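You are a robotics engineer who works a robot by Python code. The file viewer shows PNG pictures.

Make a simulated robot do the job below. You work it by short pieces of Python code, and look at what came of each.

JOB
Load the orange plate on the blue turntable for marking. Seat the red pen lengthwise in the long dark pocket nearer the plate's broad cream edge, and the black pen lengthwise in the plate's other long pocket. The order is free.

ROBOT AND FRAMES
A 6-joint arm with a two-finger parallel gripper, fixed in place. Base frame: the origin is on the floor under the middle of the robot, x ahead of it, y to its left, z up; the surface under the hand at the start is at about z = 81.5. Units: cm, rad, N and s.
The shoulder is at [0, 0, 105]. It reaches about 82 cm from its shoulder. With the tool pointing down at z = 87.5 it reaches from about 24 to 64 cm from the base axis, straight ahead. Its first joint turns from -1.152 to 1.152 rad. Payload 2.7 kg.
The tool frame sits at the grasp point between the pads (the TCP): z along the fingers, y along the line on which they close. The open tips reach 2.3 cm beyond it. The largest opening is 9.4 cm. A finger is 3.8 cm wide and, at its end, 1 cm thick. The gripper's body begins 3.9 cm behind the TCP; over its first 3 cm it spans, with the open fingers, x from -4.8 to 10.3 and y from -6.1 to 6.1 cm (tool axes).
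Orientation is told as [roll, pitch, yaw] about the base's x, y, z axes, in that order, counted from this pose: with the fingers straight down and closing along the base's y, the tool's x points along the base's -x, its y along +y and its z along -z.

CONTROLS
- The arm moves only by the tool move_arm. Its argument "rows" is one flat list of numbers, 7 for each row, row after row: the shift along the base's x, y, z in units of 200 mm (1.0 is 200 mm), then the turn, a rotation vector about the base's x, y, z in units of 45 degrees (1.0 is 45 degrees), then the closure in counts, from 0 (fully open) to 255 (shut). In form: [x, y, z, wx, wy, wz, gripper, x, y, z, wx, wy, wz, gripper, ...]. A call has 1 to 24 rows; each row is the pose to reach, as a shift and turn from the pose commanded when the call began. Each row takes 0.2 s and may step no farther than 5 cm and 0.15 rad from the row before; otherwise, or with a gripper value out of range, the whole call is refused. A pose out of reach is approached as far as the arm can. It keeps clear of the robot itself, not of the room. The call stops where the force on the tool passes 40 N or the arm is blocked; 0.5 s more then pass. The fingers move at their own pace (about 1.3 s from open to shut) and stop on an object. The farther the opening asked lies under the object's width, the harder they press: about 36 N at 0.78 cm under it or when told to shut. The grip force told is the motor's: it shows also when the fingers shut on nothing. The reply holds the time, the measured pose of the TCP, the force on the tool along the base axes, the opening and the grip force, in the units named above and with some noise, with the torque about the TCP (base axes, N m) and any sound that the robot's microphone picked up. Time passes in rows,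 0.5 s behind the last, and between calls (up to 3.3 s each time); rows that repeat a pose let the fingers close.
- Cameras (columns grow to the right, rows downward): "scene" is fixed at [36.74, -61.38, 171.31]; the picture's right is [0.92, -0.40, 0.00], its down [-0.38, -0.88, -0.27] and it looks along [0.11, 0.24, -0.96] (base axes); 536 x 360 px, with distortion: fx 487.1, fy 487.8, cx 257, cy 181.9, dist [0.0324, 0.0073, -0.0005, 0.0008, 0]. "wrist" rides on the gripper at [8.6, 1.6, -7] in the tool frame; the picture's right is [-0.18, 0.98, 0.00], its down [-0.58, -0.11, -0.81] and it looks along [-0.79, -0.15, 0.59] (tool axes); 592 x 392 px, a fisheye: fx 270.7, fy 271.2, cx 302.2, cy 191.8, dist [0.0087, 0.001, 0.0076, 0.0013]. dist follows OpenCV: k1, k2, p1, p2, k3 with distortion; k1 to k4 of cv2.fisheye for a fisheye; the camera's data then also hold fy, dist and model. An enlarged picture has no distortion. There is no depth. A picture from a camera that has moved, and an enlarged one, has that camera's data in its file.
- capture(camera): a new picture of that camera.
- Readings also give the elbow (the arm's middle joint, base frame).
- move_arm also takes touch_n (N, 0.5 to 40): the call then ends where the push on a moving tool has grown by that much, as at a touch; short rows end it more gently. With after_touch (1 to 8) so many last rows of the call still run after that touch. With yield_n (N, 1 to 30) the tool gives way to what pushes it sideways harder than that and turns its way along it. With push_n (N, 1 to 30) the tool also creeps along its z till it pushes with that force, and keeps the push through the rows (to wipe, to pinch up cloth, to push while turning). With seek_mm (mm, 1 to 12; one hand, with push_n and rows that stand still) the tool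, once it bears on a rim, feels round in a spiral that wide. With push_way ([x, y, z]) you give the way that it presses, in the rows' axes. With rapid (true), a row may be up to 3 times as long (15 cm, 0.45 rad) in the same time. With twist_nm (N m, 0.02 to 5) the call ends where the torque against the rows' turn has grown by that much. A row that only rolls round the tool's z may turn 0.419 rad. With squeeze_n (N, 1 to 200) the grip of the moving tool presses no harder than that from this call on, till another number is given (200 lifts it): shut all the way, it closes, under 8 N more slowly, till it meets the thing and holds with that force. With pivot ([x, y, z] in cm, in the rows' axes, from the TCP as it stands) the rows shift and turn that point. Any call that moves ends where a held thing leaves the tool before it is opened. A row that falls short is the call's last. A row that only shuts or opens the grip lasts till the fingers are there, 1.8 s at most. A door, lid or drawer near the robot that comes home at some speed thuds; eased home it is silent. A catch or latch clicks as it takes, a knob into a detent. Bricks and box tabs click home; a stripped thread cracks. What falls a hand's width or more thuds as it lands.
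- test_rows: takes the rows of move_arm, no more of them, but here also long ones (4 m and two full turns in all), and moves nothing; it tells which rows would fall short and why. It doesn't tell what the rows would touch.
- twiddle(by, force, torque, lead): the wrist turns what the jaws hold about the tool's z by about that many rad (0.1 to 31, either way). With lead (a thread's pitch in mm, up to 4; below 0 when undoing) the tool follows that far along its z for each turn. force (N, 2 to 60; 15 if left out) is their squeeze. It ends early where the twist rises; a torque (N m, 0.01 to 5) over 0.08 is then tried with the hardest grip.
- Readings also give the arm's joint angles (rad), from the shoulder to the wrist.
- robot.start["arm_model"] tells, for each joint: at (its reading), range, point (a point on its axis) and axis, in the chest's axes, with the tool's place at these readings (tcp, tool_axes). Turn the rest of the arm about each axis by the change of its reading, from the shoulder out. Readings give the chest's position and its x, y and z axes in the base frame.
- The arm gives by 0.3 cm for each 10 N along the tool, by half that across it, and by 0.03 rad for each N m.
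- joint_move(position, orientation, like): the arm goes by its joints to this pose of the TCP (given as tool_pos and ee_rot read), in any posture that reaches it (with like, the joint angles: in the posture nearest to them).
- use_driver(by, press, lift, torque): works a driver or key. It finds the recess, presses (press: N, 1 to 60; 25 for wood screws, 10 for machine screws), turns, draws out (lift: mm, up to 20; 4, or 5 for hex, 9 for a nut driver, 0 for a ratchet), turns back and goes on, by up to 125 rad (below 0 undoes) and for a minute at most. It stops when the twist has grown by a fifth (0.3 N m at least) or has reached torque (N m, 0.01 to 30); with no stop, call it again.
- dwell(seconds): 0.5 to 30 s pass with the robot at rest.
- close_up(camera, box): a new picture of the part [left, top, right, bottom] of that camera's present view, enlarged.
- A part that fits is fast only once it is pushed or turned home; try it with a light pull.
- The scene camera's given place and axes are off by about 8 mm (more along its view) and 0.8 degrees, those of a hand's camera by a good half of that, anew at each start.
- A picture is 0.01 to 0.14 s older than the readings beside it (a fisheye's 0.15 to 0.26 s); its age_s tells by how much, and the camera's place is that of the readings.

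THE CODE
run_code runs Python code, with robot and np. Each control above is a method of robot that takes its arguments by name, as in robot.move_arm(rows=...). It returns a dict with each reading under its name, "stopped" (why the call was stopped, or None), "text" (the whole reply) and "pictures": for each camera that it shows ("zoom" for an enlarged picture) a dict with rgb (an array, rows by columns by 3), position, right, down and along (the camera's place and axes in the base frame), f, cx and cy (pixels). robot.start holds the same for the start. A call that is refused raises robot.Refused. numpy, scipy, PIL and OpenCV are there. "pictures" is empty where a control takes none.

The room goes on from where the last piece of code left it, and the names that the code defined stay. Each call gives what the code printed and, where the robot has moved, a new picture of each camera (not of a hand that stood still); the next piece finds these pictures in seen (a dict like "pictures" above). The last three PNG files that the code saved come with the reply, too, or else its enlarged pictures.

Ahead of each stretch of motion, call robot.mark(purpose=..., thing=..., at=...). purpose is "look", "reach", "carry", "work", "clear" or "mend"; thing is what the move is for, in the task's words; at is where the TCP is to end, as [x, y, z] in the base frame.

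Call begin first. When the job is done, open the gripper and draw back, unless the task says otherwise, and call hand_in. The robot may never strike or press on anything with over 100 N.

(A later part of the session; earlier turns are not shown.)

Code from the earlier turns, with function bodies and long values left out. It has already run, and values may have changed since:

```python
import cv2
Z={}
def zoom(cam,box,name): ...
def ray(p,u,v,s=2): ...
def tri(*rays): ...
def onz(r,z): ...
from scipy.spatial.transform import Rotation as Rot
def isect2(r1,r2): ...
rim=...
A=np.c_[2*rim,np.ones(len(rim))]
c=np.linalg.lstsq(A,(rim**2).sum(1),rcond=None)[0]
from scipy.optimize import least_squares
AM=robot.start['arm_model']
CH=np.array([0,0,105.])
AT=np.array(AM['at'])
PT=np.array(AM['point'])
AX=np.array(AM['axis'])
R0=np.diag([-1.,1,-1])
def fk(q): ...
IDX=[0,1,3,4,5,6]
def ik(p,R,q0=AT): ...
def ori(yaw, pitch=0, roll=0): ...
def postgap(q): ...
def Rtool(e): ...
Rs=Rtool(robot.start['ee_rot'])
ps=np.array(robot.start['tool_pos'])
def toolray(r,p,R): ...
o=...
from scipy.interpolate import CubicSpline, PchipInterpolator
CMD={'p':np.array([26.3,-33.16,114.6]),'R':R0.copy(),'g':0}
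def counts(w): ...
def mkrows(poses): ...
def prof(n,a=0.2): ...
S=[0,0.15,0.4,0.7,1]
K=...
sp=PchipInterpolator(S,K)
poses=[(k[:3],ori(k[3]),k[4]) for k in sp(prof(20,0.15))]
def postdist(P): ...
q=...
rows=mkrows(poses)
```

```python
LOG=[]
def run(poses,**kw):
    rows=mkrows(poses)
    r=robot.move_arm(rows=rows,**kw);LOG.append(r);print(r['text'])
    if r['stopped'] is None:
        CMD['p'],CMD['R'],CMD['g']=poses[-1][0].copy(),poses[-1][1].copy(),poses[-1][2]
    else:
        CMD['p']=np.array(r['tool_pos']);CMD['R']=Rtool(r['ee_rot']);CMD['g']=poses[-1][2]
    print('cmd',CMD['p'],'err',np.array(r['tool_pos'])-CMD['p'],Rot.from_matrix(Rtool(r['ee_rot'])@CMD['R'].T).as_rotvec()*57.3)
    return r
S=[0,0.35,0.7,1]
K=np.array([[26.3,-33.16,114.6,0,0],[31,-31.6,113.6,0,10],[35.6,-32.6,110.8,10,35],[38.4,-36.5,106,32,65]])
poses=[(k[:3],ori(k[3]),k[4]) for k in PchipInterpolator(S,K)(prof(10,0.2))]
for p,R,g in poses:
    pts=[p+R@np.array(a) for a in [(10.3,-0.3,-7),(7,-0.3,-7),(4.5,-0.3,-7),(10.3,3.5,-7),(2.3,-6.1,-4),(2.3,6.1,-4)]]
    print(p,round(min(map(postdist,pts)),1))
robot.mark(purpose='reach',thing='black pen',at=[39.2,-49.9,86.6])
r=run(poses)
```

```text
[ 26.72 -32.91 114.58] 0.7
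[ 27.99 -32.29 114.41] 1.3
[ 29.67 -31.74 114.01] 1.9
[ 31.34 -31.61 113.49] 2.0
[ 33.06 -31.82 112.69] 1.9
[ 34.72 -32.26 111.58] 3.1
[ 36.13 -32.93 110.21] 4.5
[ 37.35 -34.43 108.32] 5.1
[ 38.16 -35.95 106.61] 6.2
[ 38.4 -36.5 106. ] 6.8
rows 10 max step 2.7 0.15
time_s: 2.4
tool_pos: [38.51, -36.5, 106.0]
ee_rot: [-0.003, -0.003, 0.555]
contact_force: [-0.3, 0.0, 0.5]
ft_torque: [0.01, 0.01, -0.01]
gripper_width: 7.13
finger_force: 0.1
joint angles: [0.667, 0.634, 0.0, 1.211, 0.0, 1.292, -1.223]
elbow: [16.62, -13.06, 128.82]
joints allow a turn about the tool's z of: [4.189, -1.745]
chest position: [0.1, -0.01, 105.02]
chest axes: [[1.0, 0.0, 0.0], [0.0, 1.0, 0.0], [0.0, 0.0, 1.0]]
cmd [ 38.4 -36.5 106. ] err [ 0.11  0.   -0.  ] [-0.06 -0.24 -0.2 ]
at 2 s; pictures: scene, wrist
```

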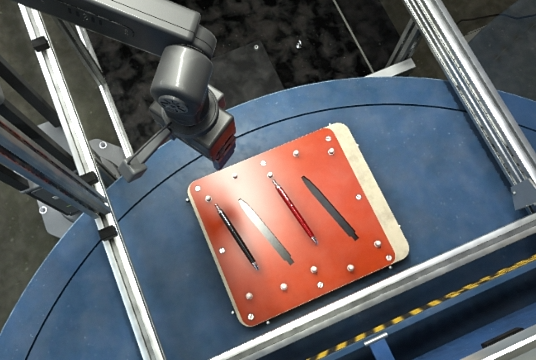

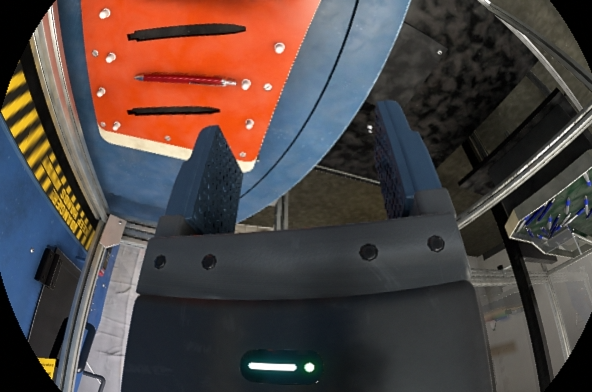

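```python
POSE={'w0':(np.array(robot.start['tool_pos']),Rs,robot.start),'w_f':(ps,Rs,robot.start)}
def wz(box,name):
    zoom('wrist',box,name);r=LOG[-1];POSE[name]=(np.array(r['tool_pos']),Rtool(r['ee_rot']),r)
    print({a:b for a,b in Z[name].items() if a!='rgb'})
wz([85,0,295,175],'w1')
wz([160,80,450,250],'w1f')
zoom('scene',[60,20,270,200],'s1')
def fray(p,u,v):
    K=np.array([[p['f'],0,p['cx']],[0,p['fy'],p['cy']],[0,0,1]])
    x=cv2.fisheye.undistortPoints(np.array([[[u,v]]],float),K,np.array(p['dist'],float))[0,0]
    d=p['right']*x[0]+p['down']*x[1]+p['along'];return np.array(p['position'],float),d/np.linalg.norm(d)
W1=seen['wrist']
for uv in [(55,20),(68,90),(85,150),(105,205)]:
    o,d=fray(W1,*uv);print('bar low edge',o+d*(-64.8-o[1])/d[1])
for uv in [(30,40),(55,130),(95,222)]:
    o,d=fray(W1,*uv);print('bar top back',o+d*(-67.8-o[1])/d[1])
```

```text
w1 1.72 times; it has an f, cx and cy of its own (592, 592, 3) 466.6 604.4 576.7
{'position': array([ 30.43, -39.69, 112.96]), 'right': array([-0.36,  0.93, -0.  ]), 'down': array([0.55, 0.22, 0.81]), 'along': array([ 0.75,  0.29, -0.59]), 'f': 466.6, 'cx': 604.4, 'cy': 576.7, 'age_s': 0.195}
w1f 1.73 times; it has an f, cx and cy of its own (592, 592, 3) 469.0 288.7 353.4
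{'position': array([ 30.43, -39.69, 112.96]), 'right': array([-0.36,  0.93, -0.  ]), 'down': array([0.55, 0.22, 0.81]), 'along': array([ 0.75,  0.29, -0.59]), 'f': 469.0, 'cx': 288.7, 'cy': 353.4, 'age_s': 0.195}
s1 1.99 times; it has an f, cx and cy of its own (357, 536, 3) 971.7 450.6 321.1
bar low edge [ 43.5  -64.8   86.68]
bar low edge [ 53.75 -64.8   86.74]
bar low edge [ 66.1  -64.8   86.77]
bar low edge [ 83.45 -64.8   87.08]
bar top back [ 45.43 -67.8   88.52]
bar top back [ 60.07 -67.8   88.91]
bar top back [ 88.17 -67.8   89.62]
at 2 s; pictures: w1.png, w1f.png, s1.png
```

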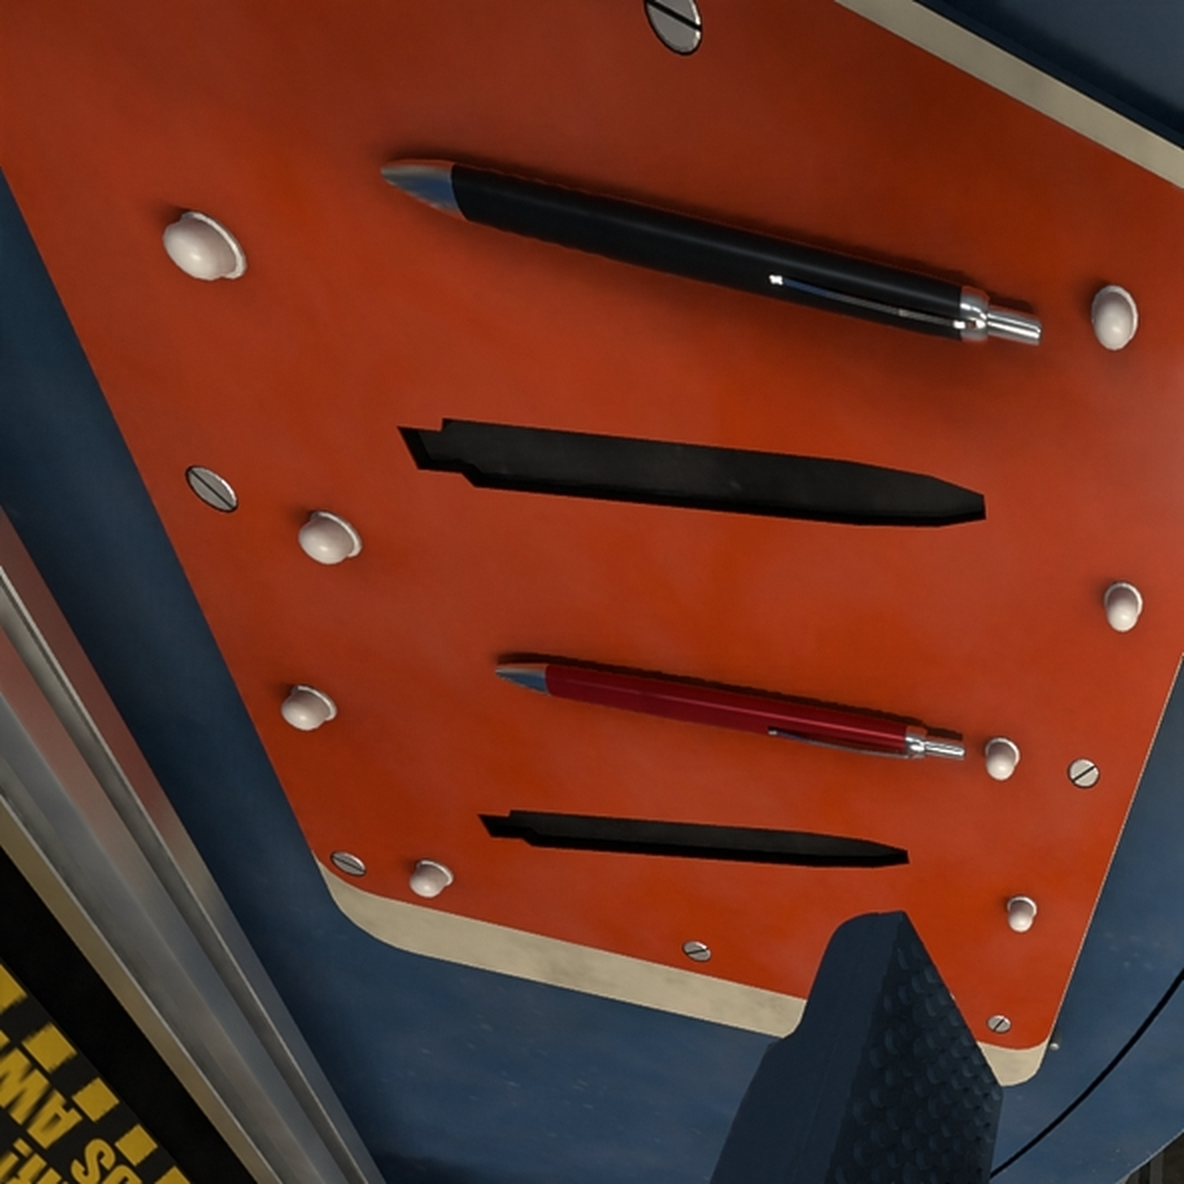

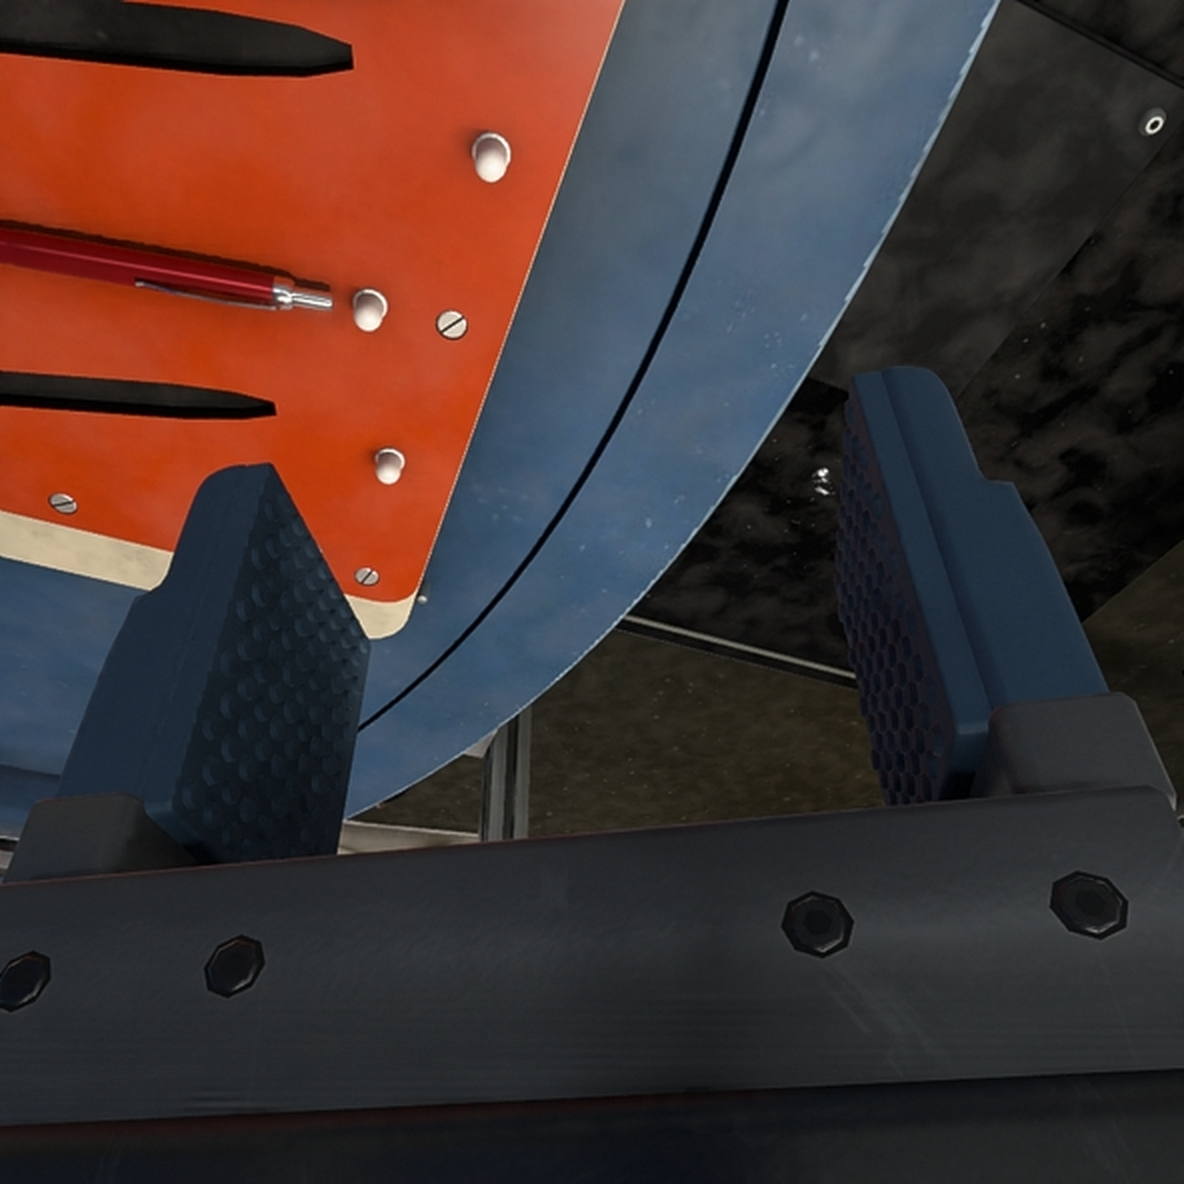

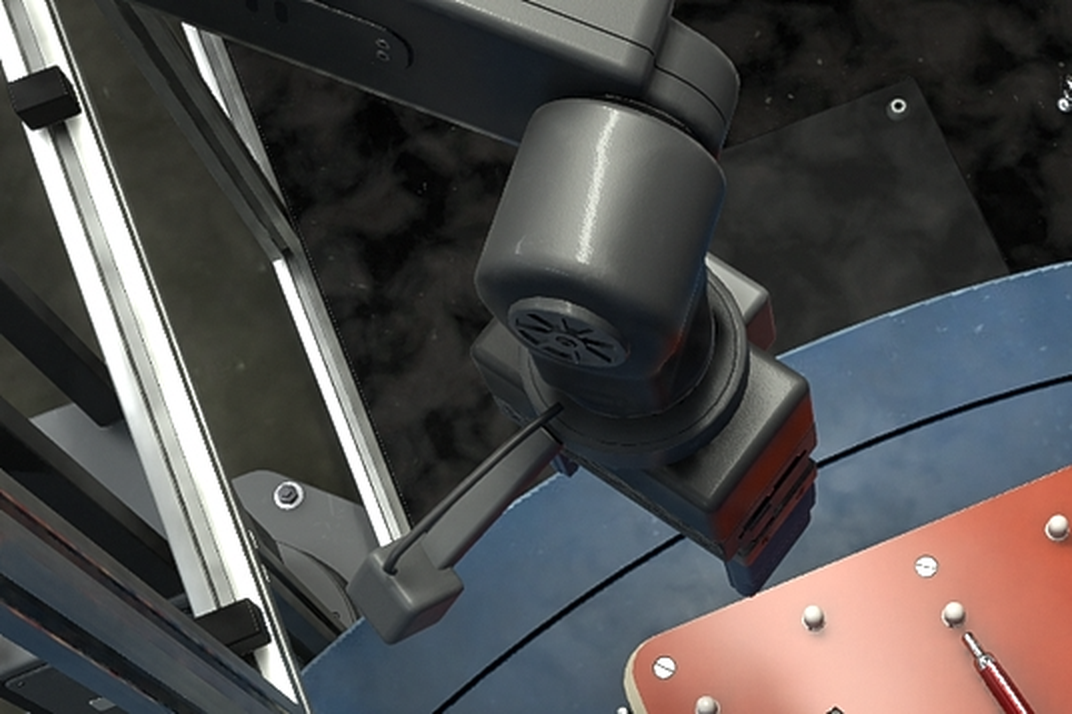

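```python
np.set_printoptions(precision=3,suppress=True,linewidth=150)
def camR(p):
    M=np.array([p['right'],p['down'],p['along']]).T;U,_,V=np.linalg.svd(M);return U@V
for i in range(3):
    c=robot.capture(camera='wrist');print(c.keys(),c['pictures']['wrist']['position'],c['pictures']['wrist']['along'],c.get('tool_pos'))
for r in [robot.start]+LOG:
    p=r['pictures']['wrist'];R=Rtool(r['ee_rot'])
    print(R.T@(p['position']-np.array(r['tool_pos'])),(R.T@camR(p)).T.ravel())
    a,b,_=fk(np.array(r['joint angles']));print('fk',a,r['tool_pos'])
```

```text
dict_keys(['stopped', 'text', 'taken', 'pictures']) [ 30.43 -39.69 112.96] [ 0.753  0.289 -0.591] None
dict_keys(['stopped', 'text', 'taken', 'pictures']) [ 30.43 -39.69 112.96] [ 0.753  0.289 -0.591] None
dict_keys(['stopped', 'text', 'taken', 'pictures']) [ 30.43 -39.69 112.96] [ 0.753  0.289 -0.591] None
[ 8.535  1.605 -6.91 ] [-0.183  0.983  0.001 -0.582 -0.107 -0.806 -0.793 -0.148  0.592]
fk [ 26.277 -33.187 114.647] [26.26, -33.14, 114.59]
Traceback (most recent call last):
  File "code11", line 7, in <module>
    p=r['pictures']['wrist'];R=Rtool(r['ee_rot'])
      ~~~~~~~~~~~~~^^^^^^^^^
KeyError: 'wrist'
at 2 s; pictures: none, as the robot has not moved
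```

```python
for n in ['w0','w1']:
    p=Z[n];t,R,r=POSE[n]
    print(R.T@(p['position']-t),(R.T@camR(p)).T.ravel())
    a,b,_=fk(np.array(r['joint angles']));print('fk',a,r['tool_pos'])
OBS=[]
def ob(img,**kw):
    for k,v in kw.items(): OBS.append((img,k,v))
ob('w0',S1=(601,283),S2=(679,695),S3=(726,964),S4=(419,1001),BT0=(475,524),BT1=(484,540),RT0=(556,836),RT1=(562,847),bB=(457,400),rB=(559,735))
ob('w1',S2=(1083,773),S3=(999,1024),S4=(696,951),S5=(348,864),S6=(212,488),S8=(673,20),BT0=(984,495),BT1=(985,518),BS0=(398,427),BS1=(419,469),BH0=(443,419),BH1=(476,485),RT0=(907,851),RT1=(908,863),RS0=(479,815),RS1=(492,837),RH0=(511,811),RH1=(533,845),bT=(382,174),bB=(1040,332),rT=(497,672),rB=(964,751))
ob('zb',BT0=(401,81),BT1=(420,65),BS0=(818,597),BS1=(849,572),BH0=(770,560),BH1=(823,520),S8=(273,479),bT=(563,638),bB=(224,113))
ob('zr',RT0=(428,99),RT1=(446,84),RS0=(857,602),RS1=(886,578),RH0=(808,567),RH1=(857,527),S4=(883,253),rT=(558,632),rB=(206,120))
ob('s_post',S1=(927,278));ob('s_bar',S7=(601,457),S6=(1014,268));ob('s_post2',S5=(377,561));ob('s1',S2=(926,566));ob('s_left',S3=(961,379))
# things on the hand: (picture, name, pixel, tool y or None with a sign)
FOBS=[('w_f','tipn',(260,248),4.71),('w1f','tipn',(851,376),3.565),('w1f','tipn',(270,463),-3.565),('w_f','topn',(472,755),4.71),('w1f','topn',(957,727),3.565)]
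SOBS=[('w1f','sa',(235,966),-1),('w1f','sa',(818,924),1),('w1f','sb',(22,982),-1),('w1f','sb',(1089,905),1)]
def proj(p,C,Rc,X):
    x=Rc.T@(X-C);return (np.array([p['f']*x[0]/x[2]+p['cx'],p['f']*x[1]/x[2]+p['cy']])+0.5)*2-0.5
def key(n): return tuple(np.round(Z[n]['position'],2))
def bundle(zprior=None,show=True):
    global MC,MR,CAL,LM
    wn={key(n):n for n in POSE}
    MC=np.mean([POSE[n][1].T@(Z[n]['position']-POSE[n][0]) for n in wn.values()],0)
    MR=Rot.from_matrix([POSE[n][1].T@camR(Z[n]) for n in wn.values()]).mean().as_matrix()
    names=sorted({k for _,k,_ in OBS});X0=[]
    for k in names:
        i,_,uv=[o for o in OBS if o[1]==k][0];X0.append(onz(ray(Z[i],*uv),84.2))
    x0=np.r_[np.zeros(12),84.2,1.9,2.3,1.9,-2.3,2.3,2.2,-4.5,2.3,4,-4.5,np.ravel(X0)]
    def cam(n,x):
        c=x[:6] if n in POSE else x[6:12];Rc=camR(Z[n])
        return Z[n]['position']+Rc@c[:3],Rc@Rot.from_rotvec(c[3:]).as_matrix()
    def f(x,det=False):
        L=dict(zip(names,x[23:].reshape(-1,3)));res=[];cams={n:cam(n,x) for n in {o[0] for o in OBS}}
        for i,k,uv in OBS:
            e=proj(Z[i],*cams[i],L[k])-uv;res+=list(e/(2 if k[0].islower() else 1))
            if det and np.abs(e).max()>2.5: print('  big',i,k,e)
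        C=MC+MR@x[:3];Rc=MR@Rot.from_rotvec(x[3:6]).as_matrix()
        for i,k,uv,y in FOBS:
            a=x[13:15] if k=='tipn' else x[15:17];e=proj(Z[i],C,Rc,np.array([a[0],y,a[1]]))-uv;res+=list(e/4)
            if det: print('  f',i,k,e)
        for i,k,uv,s in SOBS:
            a=x[17:20] if k=='sa' else x[20:23];e=proj(Z[i],C,Rc,a*[1,s,1])-uv;res+=list(e/4)
        for k in names:
            if k[0] in 'BR': res.append((L[k][2]-x[12])/0.02)
            if k[0]=='S': res.append((L[k][2]-x[12]-0.05)/0.05)
        if zprior: res.append((x[12]-zprior[0])/zprior[1])
        res+=[(x[13]-1.85)/0.15,(x[14]-2.25)/0.15,(x[17]-2.3)/1,(x[20]-2.3)/1]
        res+=list(x[:3]/0.35)+list(x[3:6]/0.007)+list(x[6:9]/0.9)+list(x[9:12]/0.012)
        return np.array(res)
    s=least_squares(f,x0,loss='soft_l1',f_scale=2,x_scale='jac');x=s.x;f(x,show)
    sd=np.sqrt(np.diag(np.linalg.inv(s.jac.T@s.jac)))
    CAL=x;LM=dict(zip(names,x[23:].reshape(-1,3)))
    print('rms',np.sqrt(np.mean(s.fun**2)),'wrist',x[:6],'scene',x[6:12],'z',x[12],sd[12],'hand',x[13:23])
    for k,e in zip(names,sd[23:].reshape(-1,3)):
        if k[0]!='S': print(k,LM[k],e)
def ccam(n):
    c=CAL[:6] if n in POSE else CAL[6:12];Rc=camR(Z[n])
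    return Z[n]['position']+Rc@c[:3],Rc@Rot.from_rotvec(c[3:]).as_matrix()
def cray(n,u,v):
    C,Rc=ccam(n);p=Z[n];u=(u+.5)/2-.5;v=(v+.5)/2-.5
    d=Rc@np.array([(u-p['cx'])/p['f'],(v-p['cy'])/p['f'],1]);return C,d/np.linalg.norm(d)
bundle()
```

```text
[ 8.535  1.605 -6.91 ] [-0.183  0.983  0.001 -0.582 -0.107 -0.806 -0.793 -0.148  0.592]
fk [ 26.277 -33.187 114.647] [26.26, -33.14, 114.59]
[ 8.527  1.526 -6.99 ] [-0.184  0.983  0.001 -0.584 -0.108 -0.805 -0.791 -0.149  0.594]
fk [ 38.533 -36.537 105.965] [38.51, -36.5, 106.0]
  big w0 S3 [ 3.792 -0.632]
  big w0 S4 [6.278 3.072]
  big w0 BT0 [-2.653  0.8  ]
  big w0 RT1 [ 2.708 -0.669]
  big w0 bB [-4.305 -1.388]
  big w1 bB [2.148 4.12 ]
  big s_post S1 [-0.669 -3.311]
  f w_f tipn [ 1.702 -1.231]
  f w1f tipn [-2.419 -0.129]
  f w1f tipn [-0.856  2.103]
  f w_f topn [1.226 0.295]
  f w1f topn [-2.997 -0.322]
rms 1.0001979285908538 wrist [-0.065  0.115 -0.254  0.001  0.014  0.002] scene [ 0.49  -0.029 -0.331 -0.008  0.002 -0.012] z 82.72430151541678 0.23643951773129424 hand [ 1.752  2.302  1.743 -2.656  2.508  2.108 -4.617  2.514  3.836 -4.626]
BH0 [ 45.617 -55.37   82.732] [0.133 0.165 0.237]
BH1 [ 47.094 -54.96   82.711] [0.134 0.165 0.237]
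BS0 [ 46.283 -56.545  82.726] [0.138 0.172 0.237]
BS1 [ 47.181 -56.283  82.724] [0.138 0.172 0.237]
BT0 [ 42.093 -41.726  82.712] [0.091 0.093 0.237]
BT1 [ 42.648 -41.57   82.719] [0.091 0.093 0.237]
RH0 [ 58.358 -55.914  82.731] [0.164 0.191 0.237]
RH1 [ 59.804 -55.49   82.719] [0.168 0.192 0.237]
RS0 [ 59.044 -57.072  82.723] [0.169 0.198 0.237]
RS1 [ 59.912 -56.822  82.724] [0.172 0.199 0.237]
RT0 [ 54.839 -42.296  82.729] [0.118 0.123 0.238]
RT1 [ 55.387 -42.152  82.737] [0.12  0.124 0.238]
bB [ 37.956 -41.012  83.296] [0.099 0.089 0.25 ]
bT [ 40.574 -55.19   83.473] [0.135 0.16  0.251]
rB [ 49.632 -40.914  83.433] [0.112 0.109 0.261]
rT [ 52.3   -55.084  83.36 ] [0.15  0.177 0.26 ]
at 2 s; pictures: none, as the robot has not moved
```

```python
S=[0,0.5,1]
K=np.array([[38.4,-36.5,106,32,65],[39.5,-44,99.3,68,125],[39.5,-49.8,91.5,100.2,counts(3.2)]])
poses=[(k[:3],ori(k[3]),k[4]) for k in PchipInterpolator(S,K)(prof(12,0.2))]
robot.mark(purpose='reach',thing='black pen',at=[39.5,-50,86])
r=run(poses)
wz([170,0,450,230],'w2')
wz([20,0,300,230],'w2b')
```

```text
rows 12 max step 2.14 0.133
time_s: 5.4
tool_pos: [39.43, -49.77, 91.42]
ee_rot: [-0.002, -0.001, 1.746]
contact_force: [-0.4, -0.5, 0.8]
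ft_torque: [0.01, -0.02, 0.01]
gripper_width: 3.14
finger_force: 0.1
joint angles: [0.824, 1.276, 0.0, 0.475, 0.003, 1.393, -2.571]
elbow: [21.25, -22.87, 111.49]
joints allow a turn about the tool's z of: [5.585, -0.349]
chest position: [0.1, -0.01, 105.02]
chest axes: [[1.0, 0.0, 0.0], [0.0, 1.0, 0.0], [0.0, 0.0, 1.0]]
cmd [ 39.5 -49.8  91.5] err [-0.07  0.03 -0.08] [ 0.077 -0.103 -0.162]
w2 1.57 times; it has an f, cx and cy of its own (592, 592, 3) 425.2 275.4 467.2
{'position': array([ 39.38, -58.71,  98.39]), 'right': array([-1.   ,  0.01 , -0.001]), 'down': array([0.006, 0.589, 0.808]), 'along': array([ 0.008,  0.808, -0.589]), 'f': 425.2, 'cx': 275.4, 'cy': 467.2, 'age_s': 0.197}
w2b 0.92 times; it has an f, cx and cy of its own (592, 592, 3) 250.0 536.1 536.1
{'position': array([ 39.38, -58.71,  98.39]), 'right': array([-1.   ,  0.01 , -0.001]), 'down': array([0.006, 0.589, 0.808]), 'along': array([ 0.008,  0.808, -0.589]), 'f': 250.0, 'cx': 536.1, 'cy': 536.1, 'age_s': 0.197}
at 5 s; pictures: scene, wrist, w2.png, w2b.png
```

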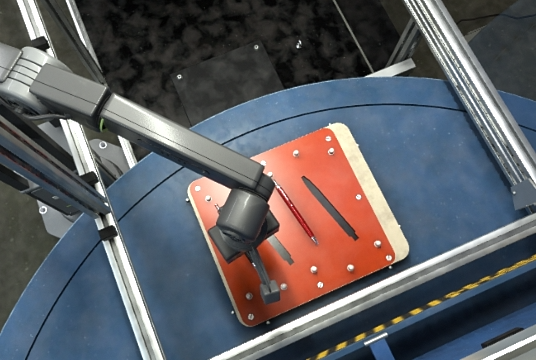

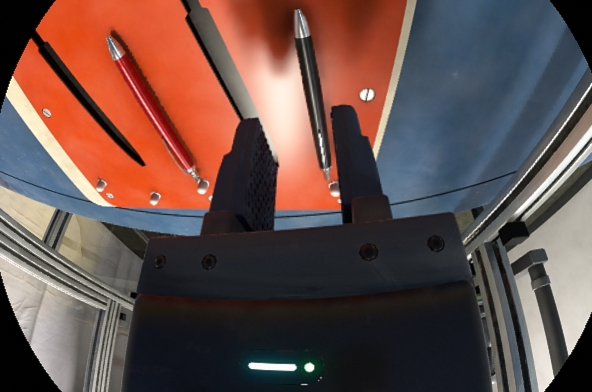

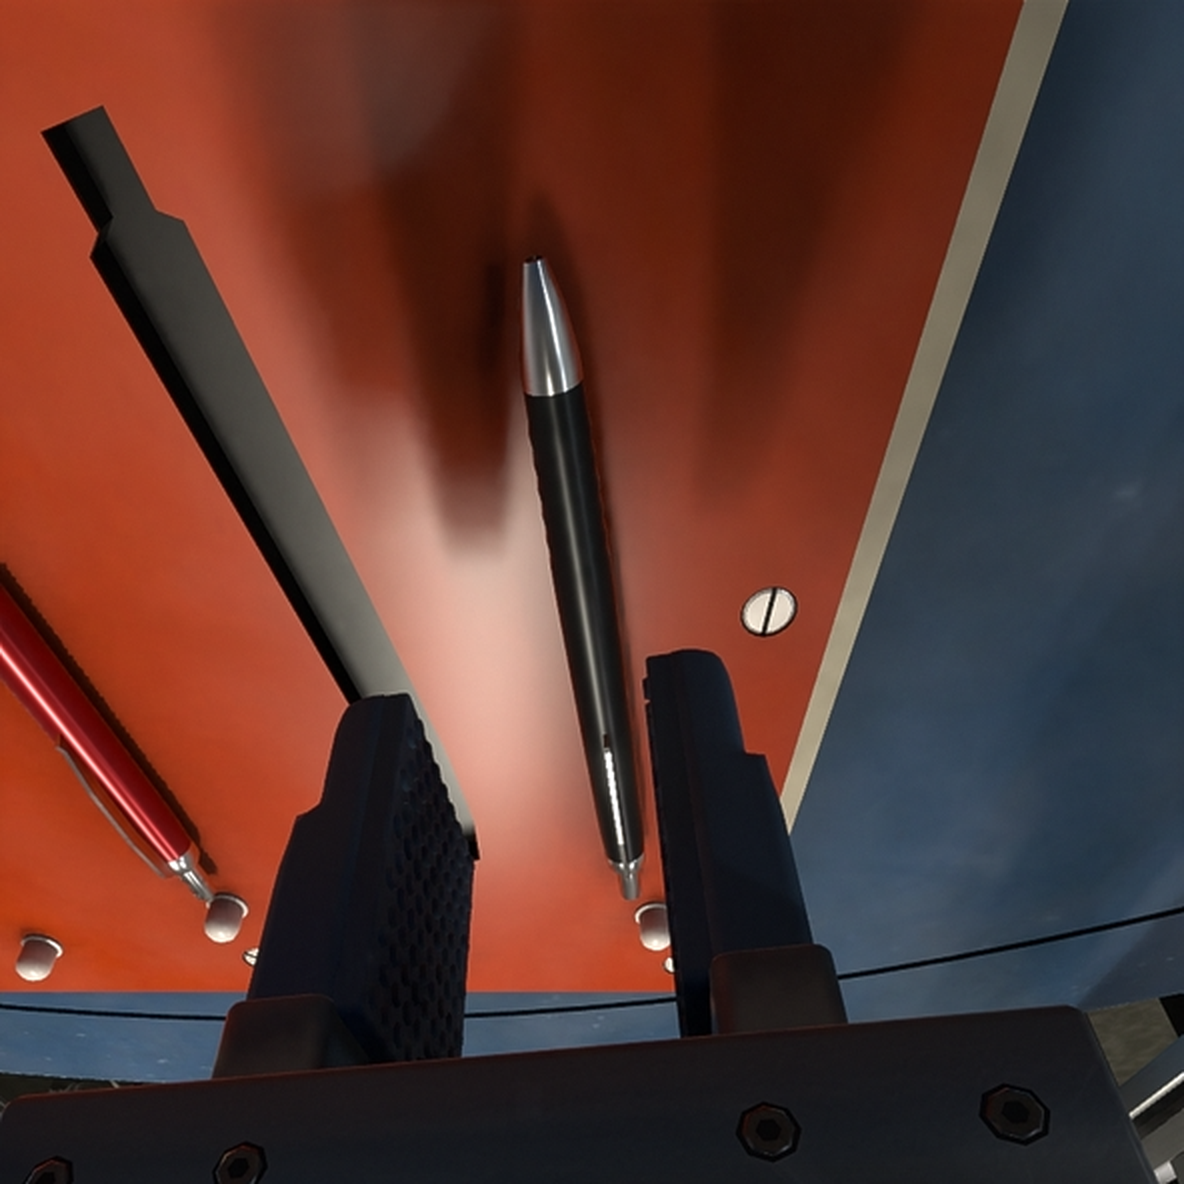

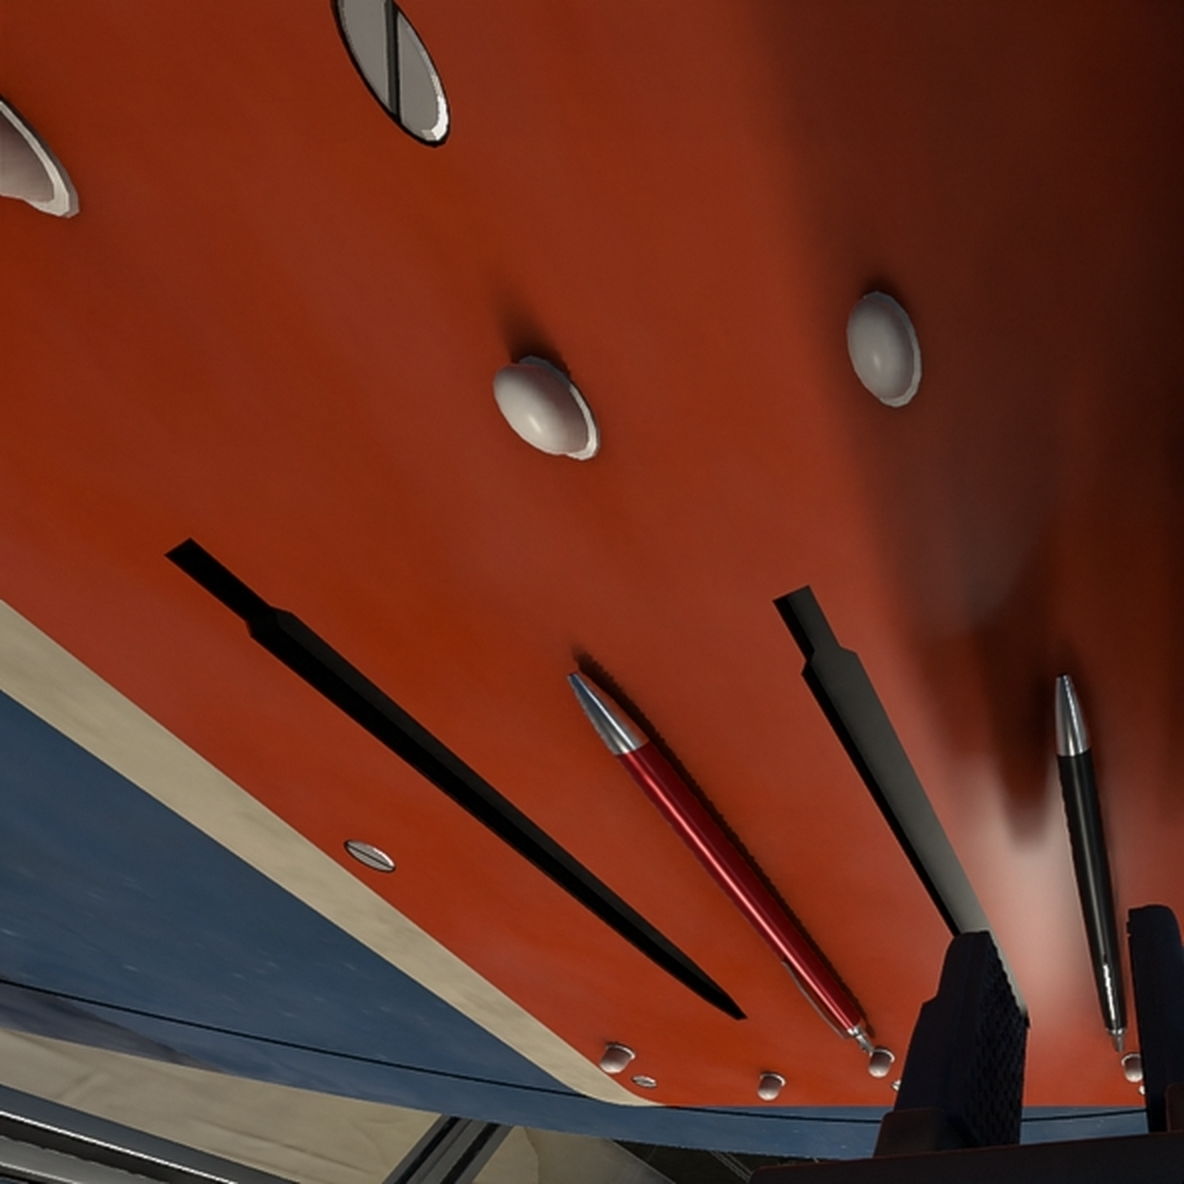

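```python
ob('w2',BS0=(103,105),BS1=(41,132),BH0=(184,221),BH1=(90,258),BT0=(480,858),S8=(769,611),bT=(534,260),bB=(631,893))
ob('w2b',RS0=(190,538),RS1=(165,555),RH0=(290,612),RH1=(250,636),RT0=(747,1017),RT1=(738,1020),S4=(370,856),S3=(644,1082),rT=(572,676),rB=(870,1049))
FOBS+=[('w2','tipn',(647,658),1.57),('w2','tipn',(410,694),-1.57)]
def bundle(zprior=None,show=True):
    global MC,MR,CAL,LM,VIEW
    wn={key(n):n for n in POSE}
    MC=np.mean([POSE[n][1].T@(Z[n]['position']-POSE[n][0]) for n in wn.values()],0)
    MR=Rot.from_matrix([POSE[n][1].T@camR(Z[n]) for n in wn.values()]).mean().as_matrix()
    names=sorted({k for _,k,_ in OBS});X0=[];vk=list(wn);nv=len(vk);o=23+6*nv
    for k in names:
        i,_,uv=[o_ for o_ in OBS if o_[1]==k][0];X0.append(onz(ray(Z[i],*uv),83.5))
    x0=np.r_[np.zeros(12),83.5,1.9,2.3,1.9,-2.3,2.3,2.2,-4.5,2.3,4,-4.5,np.zeros(6*nv),np.ravel(X0)]
    RC={n:camR(Z[n]) for n in Z}
    def cam(n,x):
        if n in POSE: j=23+6*vk.index(key(n));c=x[:6]+x[j:j+6]
        else: c=x[6:12]
        return Z[n]['position']+RC[n]@c[:3],RC[n]@Rot.from_rotvec(c[3:]).as_matrix()
    def f(x,det=False):
        L=dict(zip(names,x[o:].reshape(-1,3)));res=[];cams={n:cam(n,x) for n in {o_[0] for o_ in OBS}}
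        for i,k,uv in OBS:
            e=proj(Z[i],*cams[i],L[k])-uv;res+=list(e/(2 if k[0].islower() else 1))
            if det and np.abs(e).max()>2.5: print('  big',i,k,e)
        C=MC+MR@x[:3];Rc=MR@Rot.from_rotvec(x[3:6]).as_matrix()
        for i,k,uv,y in FOBS:
            a=x[13:15] if k=='tipn' else x[15:17];e=proj(Z[i],C,Rc,np.array([a[0],y,a[1]]))-uv;res+=list(e/4)
            if det: print('  f',i,k,e)
        for i,k,uv,s in SOBS:
            a=x[17:20] if k=='sa' else x[20:23];e=proj(Z[i],C,Rc,a*[1,s,1])-uv;res+=list(e/4)
        for k in names:
            if k[0] in 'BR': res.append((L[k][2]-x[12])/0.02)
            if k[0]=='S': res.append((L[k][2]-x[12]-0.05)/0.05)
        if zprior: res.append((x[12]-zprior[0])/zprior[1])
        res+=[(x[13]-1.85)/0.15,(x[14]-2.25)/0.15,(x[17]-2.3)/1,(x[20]-2.3)/1]
        res+=list(x[:3]/0.35)+list(x[3:6]/0.007)+list(x[6:9]/0.9)+list(x[9:12]/0.012)
        res+=list((x[23:o].reshape(-1,6)/[.05,.05,.05,.002,.002,.002]).ravel())
        return np.array(res)
    s=least_squares(f,x0,loss='soft_l1',f_scale=2,x_scale='jac');x=s.x;f(x,show)
    sd=np.sqrt(np.diag(np.linalg.inv(s.jac.T@s.jac)))
    CAL=x;LM=dict(zip(names,x[o:].reshape(-1,3)));VIEW=dict(zip(vk,x[23:o].reshape(-1,6)))
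    print('rms',np.sqrt(np.mean(s.fun**2)),'wrist',x[:6],'scene',x[6:12],'z',x[12],sd[12],'hand',x[13:23]);print(x[23:o].reshape(-1,6))
    for k,e in zip(names,sd[o:].reshape(-1,3)):
        if k[0]!='S': print(k,LM[k],e)
def ccam(n):
    c=CAL[:6]+VIEW.get(key(n),0) if n in POSE else CAL[6:12];Rc=camR(Z[n])
    return Z[n]['position']+Rc@c[:3],Rc@Rot.from_rotvec(c[3:]).as_matrix()
bundle()
```

```text
big w1 bB [0.605 2.814]
  big zb S8 [2.577 0.197]
  f w_f tipn [ 3.067 -2.777]
  f w1f tipn [-1.808 -0.652]
  f w1f tipn [3.325 3.803]
  f w_f topn [1.703 0.24 ]
  f w1f topn [-4.607 -0.182]
  f w2 tipn [-5.812  0.735]
  f w2 tipn [1.666 1.186]
rms 0.8449503360875872 wrist [ 0.046  0.085 -0.381  0.002 -0.     0.002] scene [-0.791  0.511  0.817 -0.007  0.009  0.009] z 83.62835690398532 0.18199053585310565 hand [ 1.931  2.274  1.97  -2.729  2.548  2.171 -4.609  2.635  3.901 -4.651]
[[-0.03   0.028  0.048 -0.001  0.    -0.002]
 [ 0.08   0.006 -0.185  0.002 -0.006  0.013]
 [-0.048 -0.041  0.034  0.     0.003 -0.001]]
BH0 [ 44.498 -55.332  83.635] [0.075 0.098 0.183]
BH1 [ 45.967 -54.942  83.631] [0.078 0.098 0.183]
BS0 [ 45.121 -56.502  83.625] [0.078 0.102 0.183]
BS1 [ 46.021 -56.262  83.632] [0.079 0.102 0.183]
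BT0 [ 41.374 -41.96   83.624] [0.065 0.071 0.182]
BT1 [ 41.912 -41.826  83.63 ] [0.066 0.071 0.183]
RH0 [ 56.938 -56.161  83.634] [0.115 0.115 0.183]
RH1 [ 58.362 -55.772  83.631] [0.12  0.117 0.183]
RS0 [ 57.574 -57.304  83.621] [0.119 0.119 0.183]
RS1 [ 58.429 -57.074  83.627] [0.122 0.12  0.183]
RT0 [ 53.808 -42.764  83.629] [0.096 0.087 0.183]
RT1 [ 54.328 -42.634  83.642] [0.098 0.087 0.183]
bB [ 37.34  -41.186  84.234] [0.068 0.073 0.187]
bT [ 39.61  -55.051  84.361] [0.069 0.097 0.19 ]
rB [ 48.744 -41.311  84.305] [0.089 0.081 0.198]
rT [ 51.002 -55.166  84.321] [0.1   0.106 0.197]
at 5 s; pictures: none, as the robot has not moved
```

```python
zoom('scene',[255,165,375,255],'zr2')
zoom('scene',[386,140,536,290],'s_post2b')
def shift(a,b,u,v,h=15):
    A=Z[a]['rgb'];B=Z[b]['rgb'];u//=2;v//=2
    return cv2.phaseCorrelate(A[v-h:v+h,u-h:u+h,1].astype(np.float32),B[v-h:v+h,u-h:u+h,1].astype(np.float32))
print(shift('zr','zr2',883,253),shift('zr','zr2',1030,625),shift('s_post2','s_post2b',377,561))
for n in ['w0','w1','w2']:
    p=Z[n];t,R,r=POSE[n]
    print(R.T@(p['position']-t),(R.T@camR(p)).T.ravel())
# each view alone, on z=83.6, uncorrected
for k in ['S8','S4','S3','BS0','BT0','RS0','RT0']:
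    print(k,[(i,onz(ray(Z[i],*uv),83.6)[:2]) for i,kk,uv in OBS if kk==k])
```

```text
zr2 3.98 times; it has an f, cx and cy of its own (357, 536, 3) 1938.2 37.6 67.1
s_post2b 2.39 times; it has an f, cx and cy of its own (357, 536, 3) 1166.4 -126.4 99.8
((-0.010059005884897942, 0.009959711222876422), 0.9983084142539236) ((-0.02670022429449226, -0.0022953506965315285), 0.9943931147787306) ((-0.03667945965291608, 0.0018456281512388983), 0.9911121188269721)
[ 8.535  1.605 -6.91 ] [-0.183  0.983  0.001 -0.582 -0.107 -0.806 -0.793 -0.148  0.592]
[ 8.527  1.526 -6.99 ] [-0.184  0.983  0.001 -0.584 -0.108 -0.805 -0.791 -0.149  0.594]
[ 8.787  1.594 -6.982] [-0.184  0.983 -0.001 -0.58  -0.11  -0.807 -0.794 -0.148  0.59 ]
S8 [('w1', array([ 35.907, -49.223])), ('zb', array([ 35.513, -48.312])), ('w2', array([ 35.263, -49.048]))]
S4 [('w0', array([ 61.735, -50.405])), ('w1', array([ 62.411, -50.093])), ('zr', array([ 62.478, -49.229])), ('w2b', array([ 61.615, -50.228]))]
S3 [('w0', array([ 61.718, -37.958])), ('w1', array([ 62.124, -37.643])), ('s_left', array([ 62.317, -36.587])), ('w2b', array([ 61.699, -37.825]))]
BS0 [('w1', array([ 45.857, -56.349])), ('zb', array([ 45.722, -55.611])), ('w2', array([ 45.07 , -56.266]))]
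BT0 [('w0', array([ 41.416, -41.925])), ('w1', array([ 41.88 , -41.933])), ('zb', array([ 41.749, -40.947])), ('w2', array([ 41.428, -41.875]))]
RS0 [('w1', array([ 58.303, -56.993])), ('zr', array([ 58.279, -56.299])), ('w2b', array([ 57.379, -57.081]))]
RT0 [('w0', array([ 53.818, -42.727])), ('w1', array([ 54.283, -42.554])), ('zr', array([ 54.322, -41.635])), ('w2b', array([ 53.739, -42.683]))]
at 5 s; pictures: zr2.png, s_post2b.png
```

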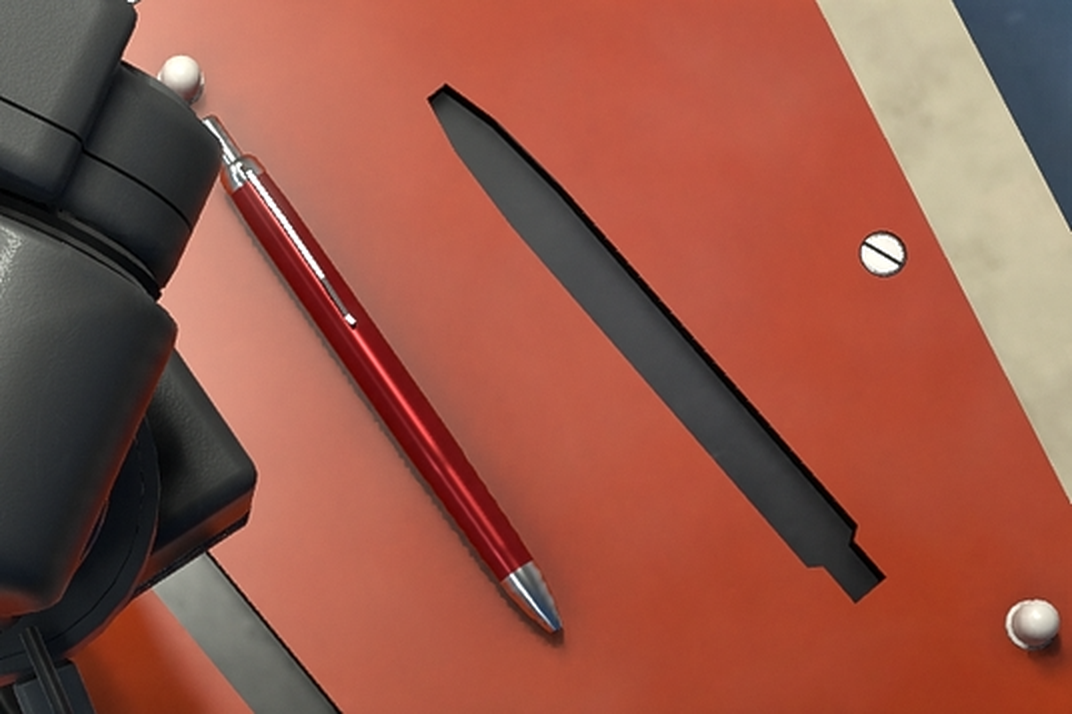

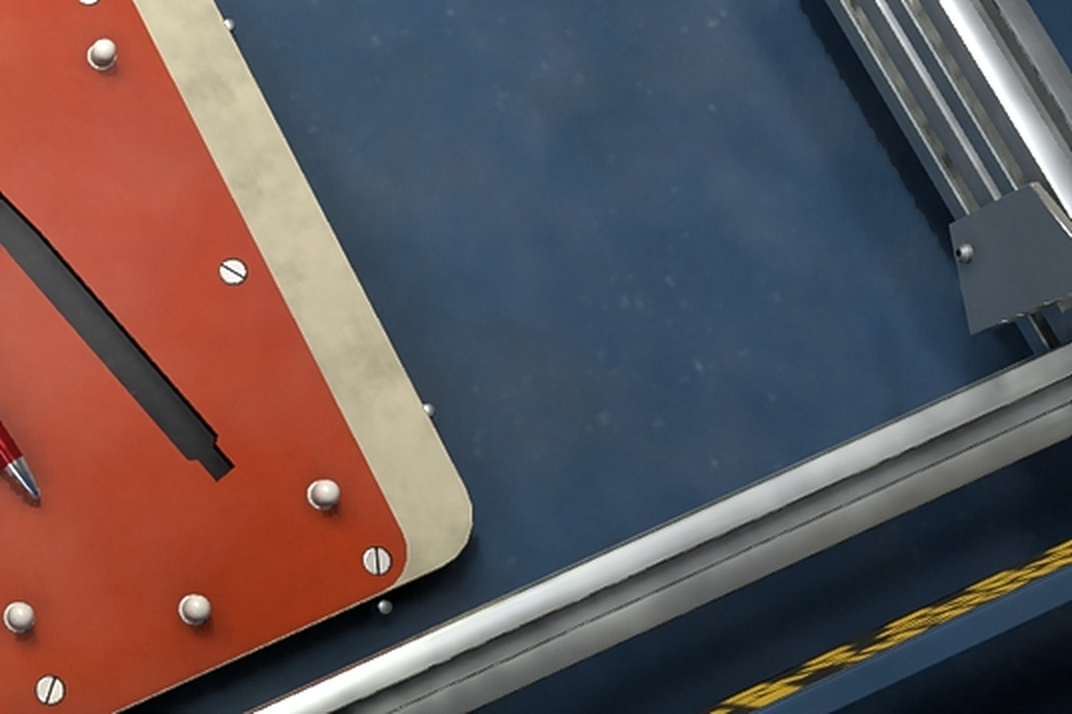

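```python
def settle():
    r=robot.dwell(seconds=0.5);LOG.append(r);print({k:r[k] for k in ('time_s','tool_pos','ee_rot','contact_force','gripper_width','finger_force')});return r
settle()
wz([170,0,450,230],'w3')
wz([20,0,300,230],'w3b')
for i,k,uv in OBS:
    if i in('w2','w2b') and min(uv)>35: print(i,k,np.array(shift(i,i.replace('2','3'),*uv)[0])*2)
```

```text
{'time_s': 5.9, 'tool_pos': [39.44, -49.76, 91.43], 'ee_rot': [-0.002, -0.001, 1.746], 'contact_force': [-0.3, 0.1, -0.2], 'gripper_width': 3.14, 'finger_force': 0.0}
w3 1.57 times; it has an f, cx and cy of its own (592, 592, 3) 425.2 275.4 467.2
{'position': array([ 39.38, -58.7 ,  98.4 ]), 'right': array([-1.   ,  0.011, -0.001]), 'down': array([0.006, 0.589, 0.808]), 'along': array([ 0.009,  0.808, -0.589]), 'f': 425.2, 'cx': 275.4, 'cy': 467.2, 'age_s': 0.206}
w3b 0.92 times; it has an f, cx and cy of its own (592, 592, 3) 250.0 536.1 536.1
{'position': array([ 39.38, -58.7 ,  98.4 ]), 'right': array([-1.   ,  0.011, -0.001]), 'down': array([0.006, 0.589, 0.808]), 'along': array([ 0.009,  0.808, -0.589]), 'f': 250.0, 'cx': 536.1, 'cy': 536.1, 'age_s': 0.206}
w2 BS0 [0.815 0.267]
w2 BS1 [1.446 0.455]
w2 BH0 [ 1.03  -0.325]
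w2 BH1 [1.519 0.04 ]
w2 BT0 [ 0.278 -0.407]
w2 S8 [ 1.183 -1.225]
w2 bT [ 1.246 -0.311]
w2 bB [ 1.642 -0.062]
w2b RS0 [ 2.678 -0.377]
w2b RS1 [ 1.051 -0.033]
w2b RH0 [ 0.671 -0.988]
w2b RH1 [ 0.998 -0.417]
w2b RT0 [ 0.704 -0.304]
w2b RT1 [ 0.557 -0.282]
w2b S4 [ 1.765 -0.183]
w2b S3 [ 0.886 -0.403]
w2b rT [1.4   0.125]
w2b rB [ 0.658 -0.181]
at 6 s; pictures: scene, wrist, w3.png, w3b.png
```

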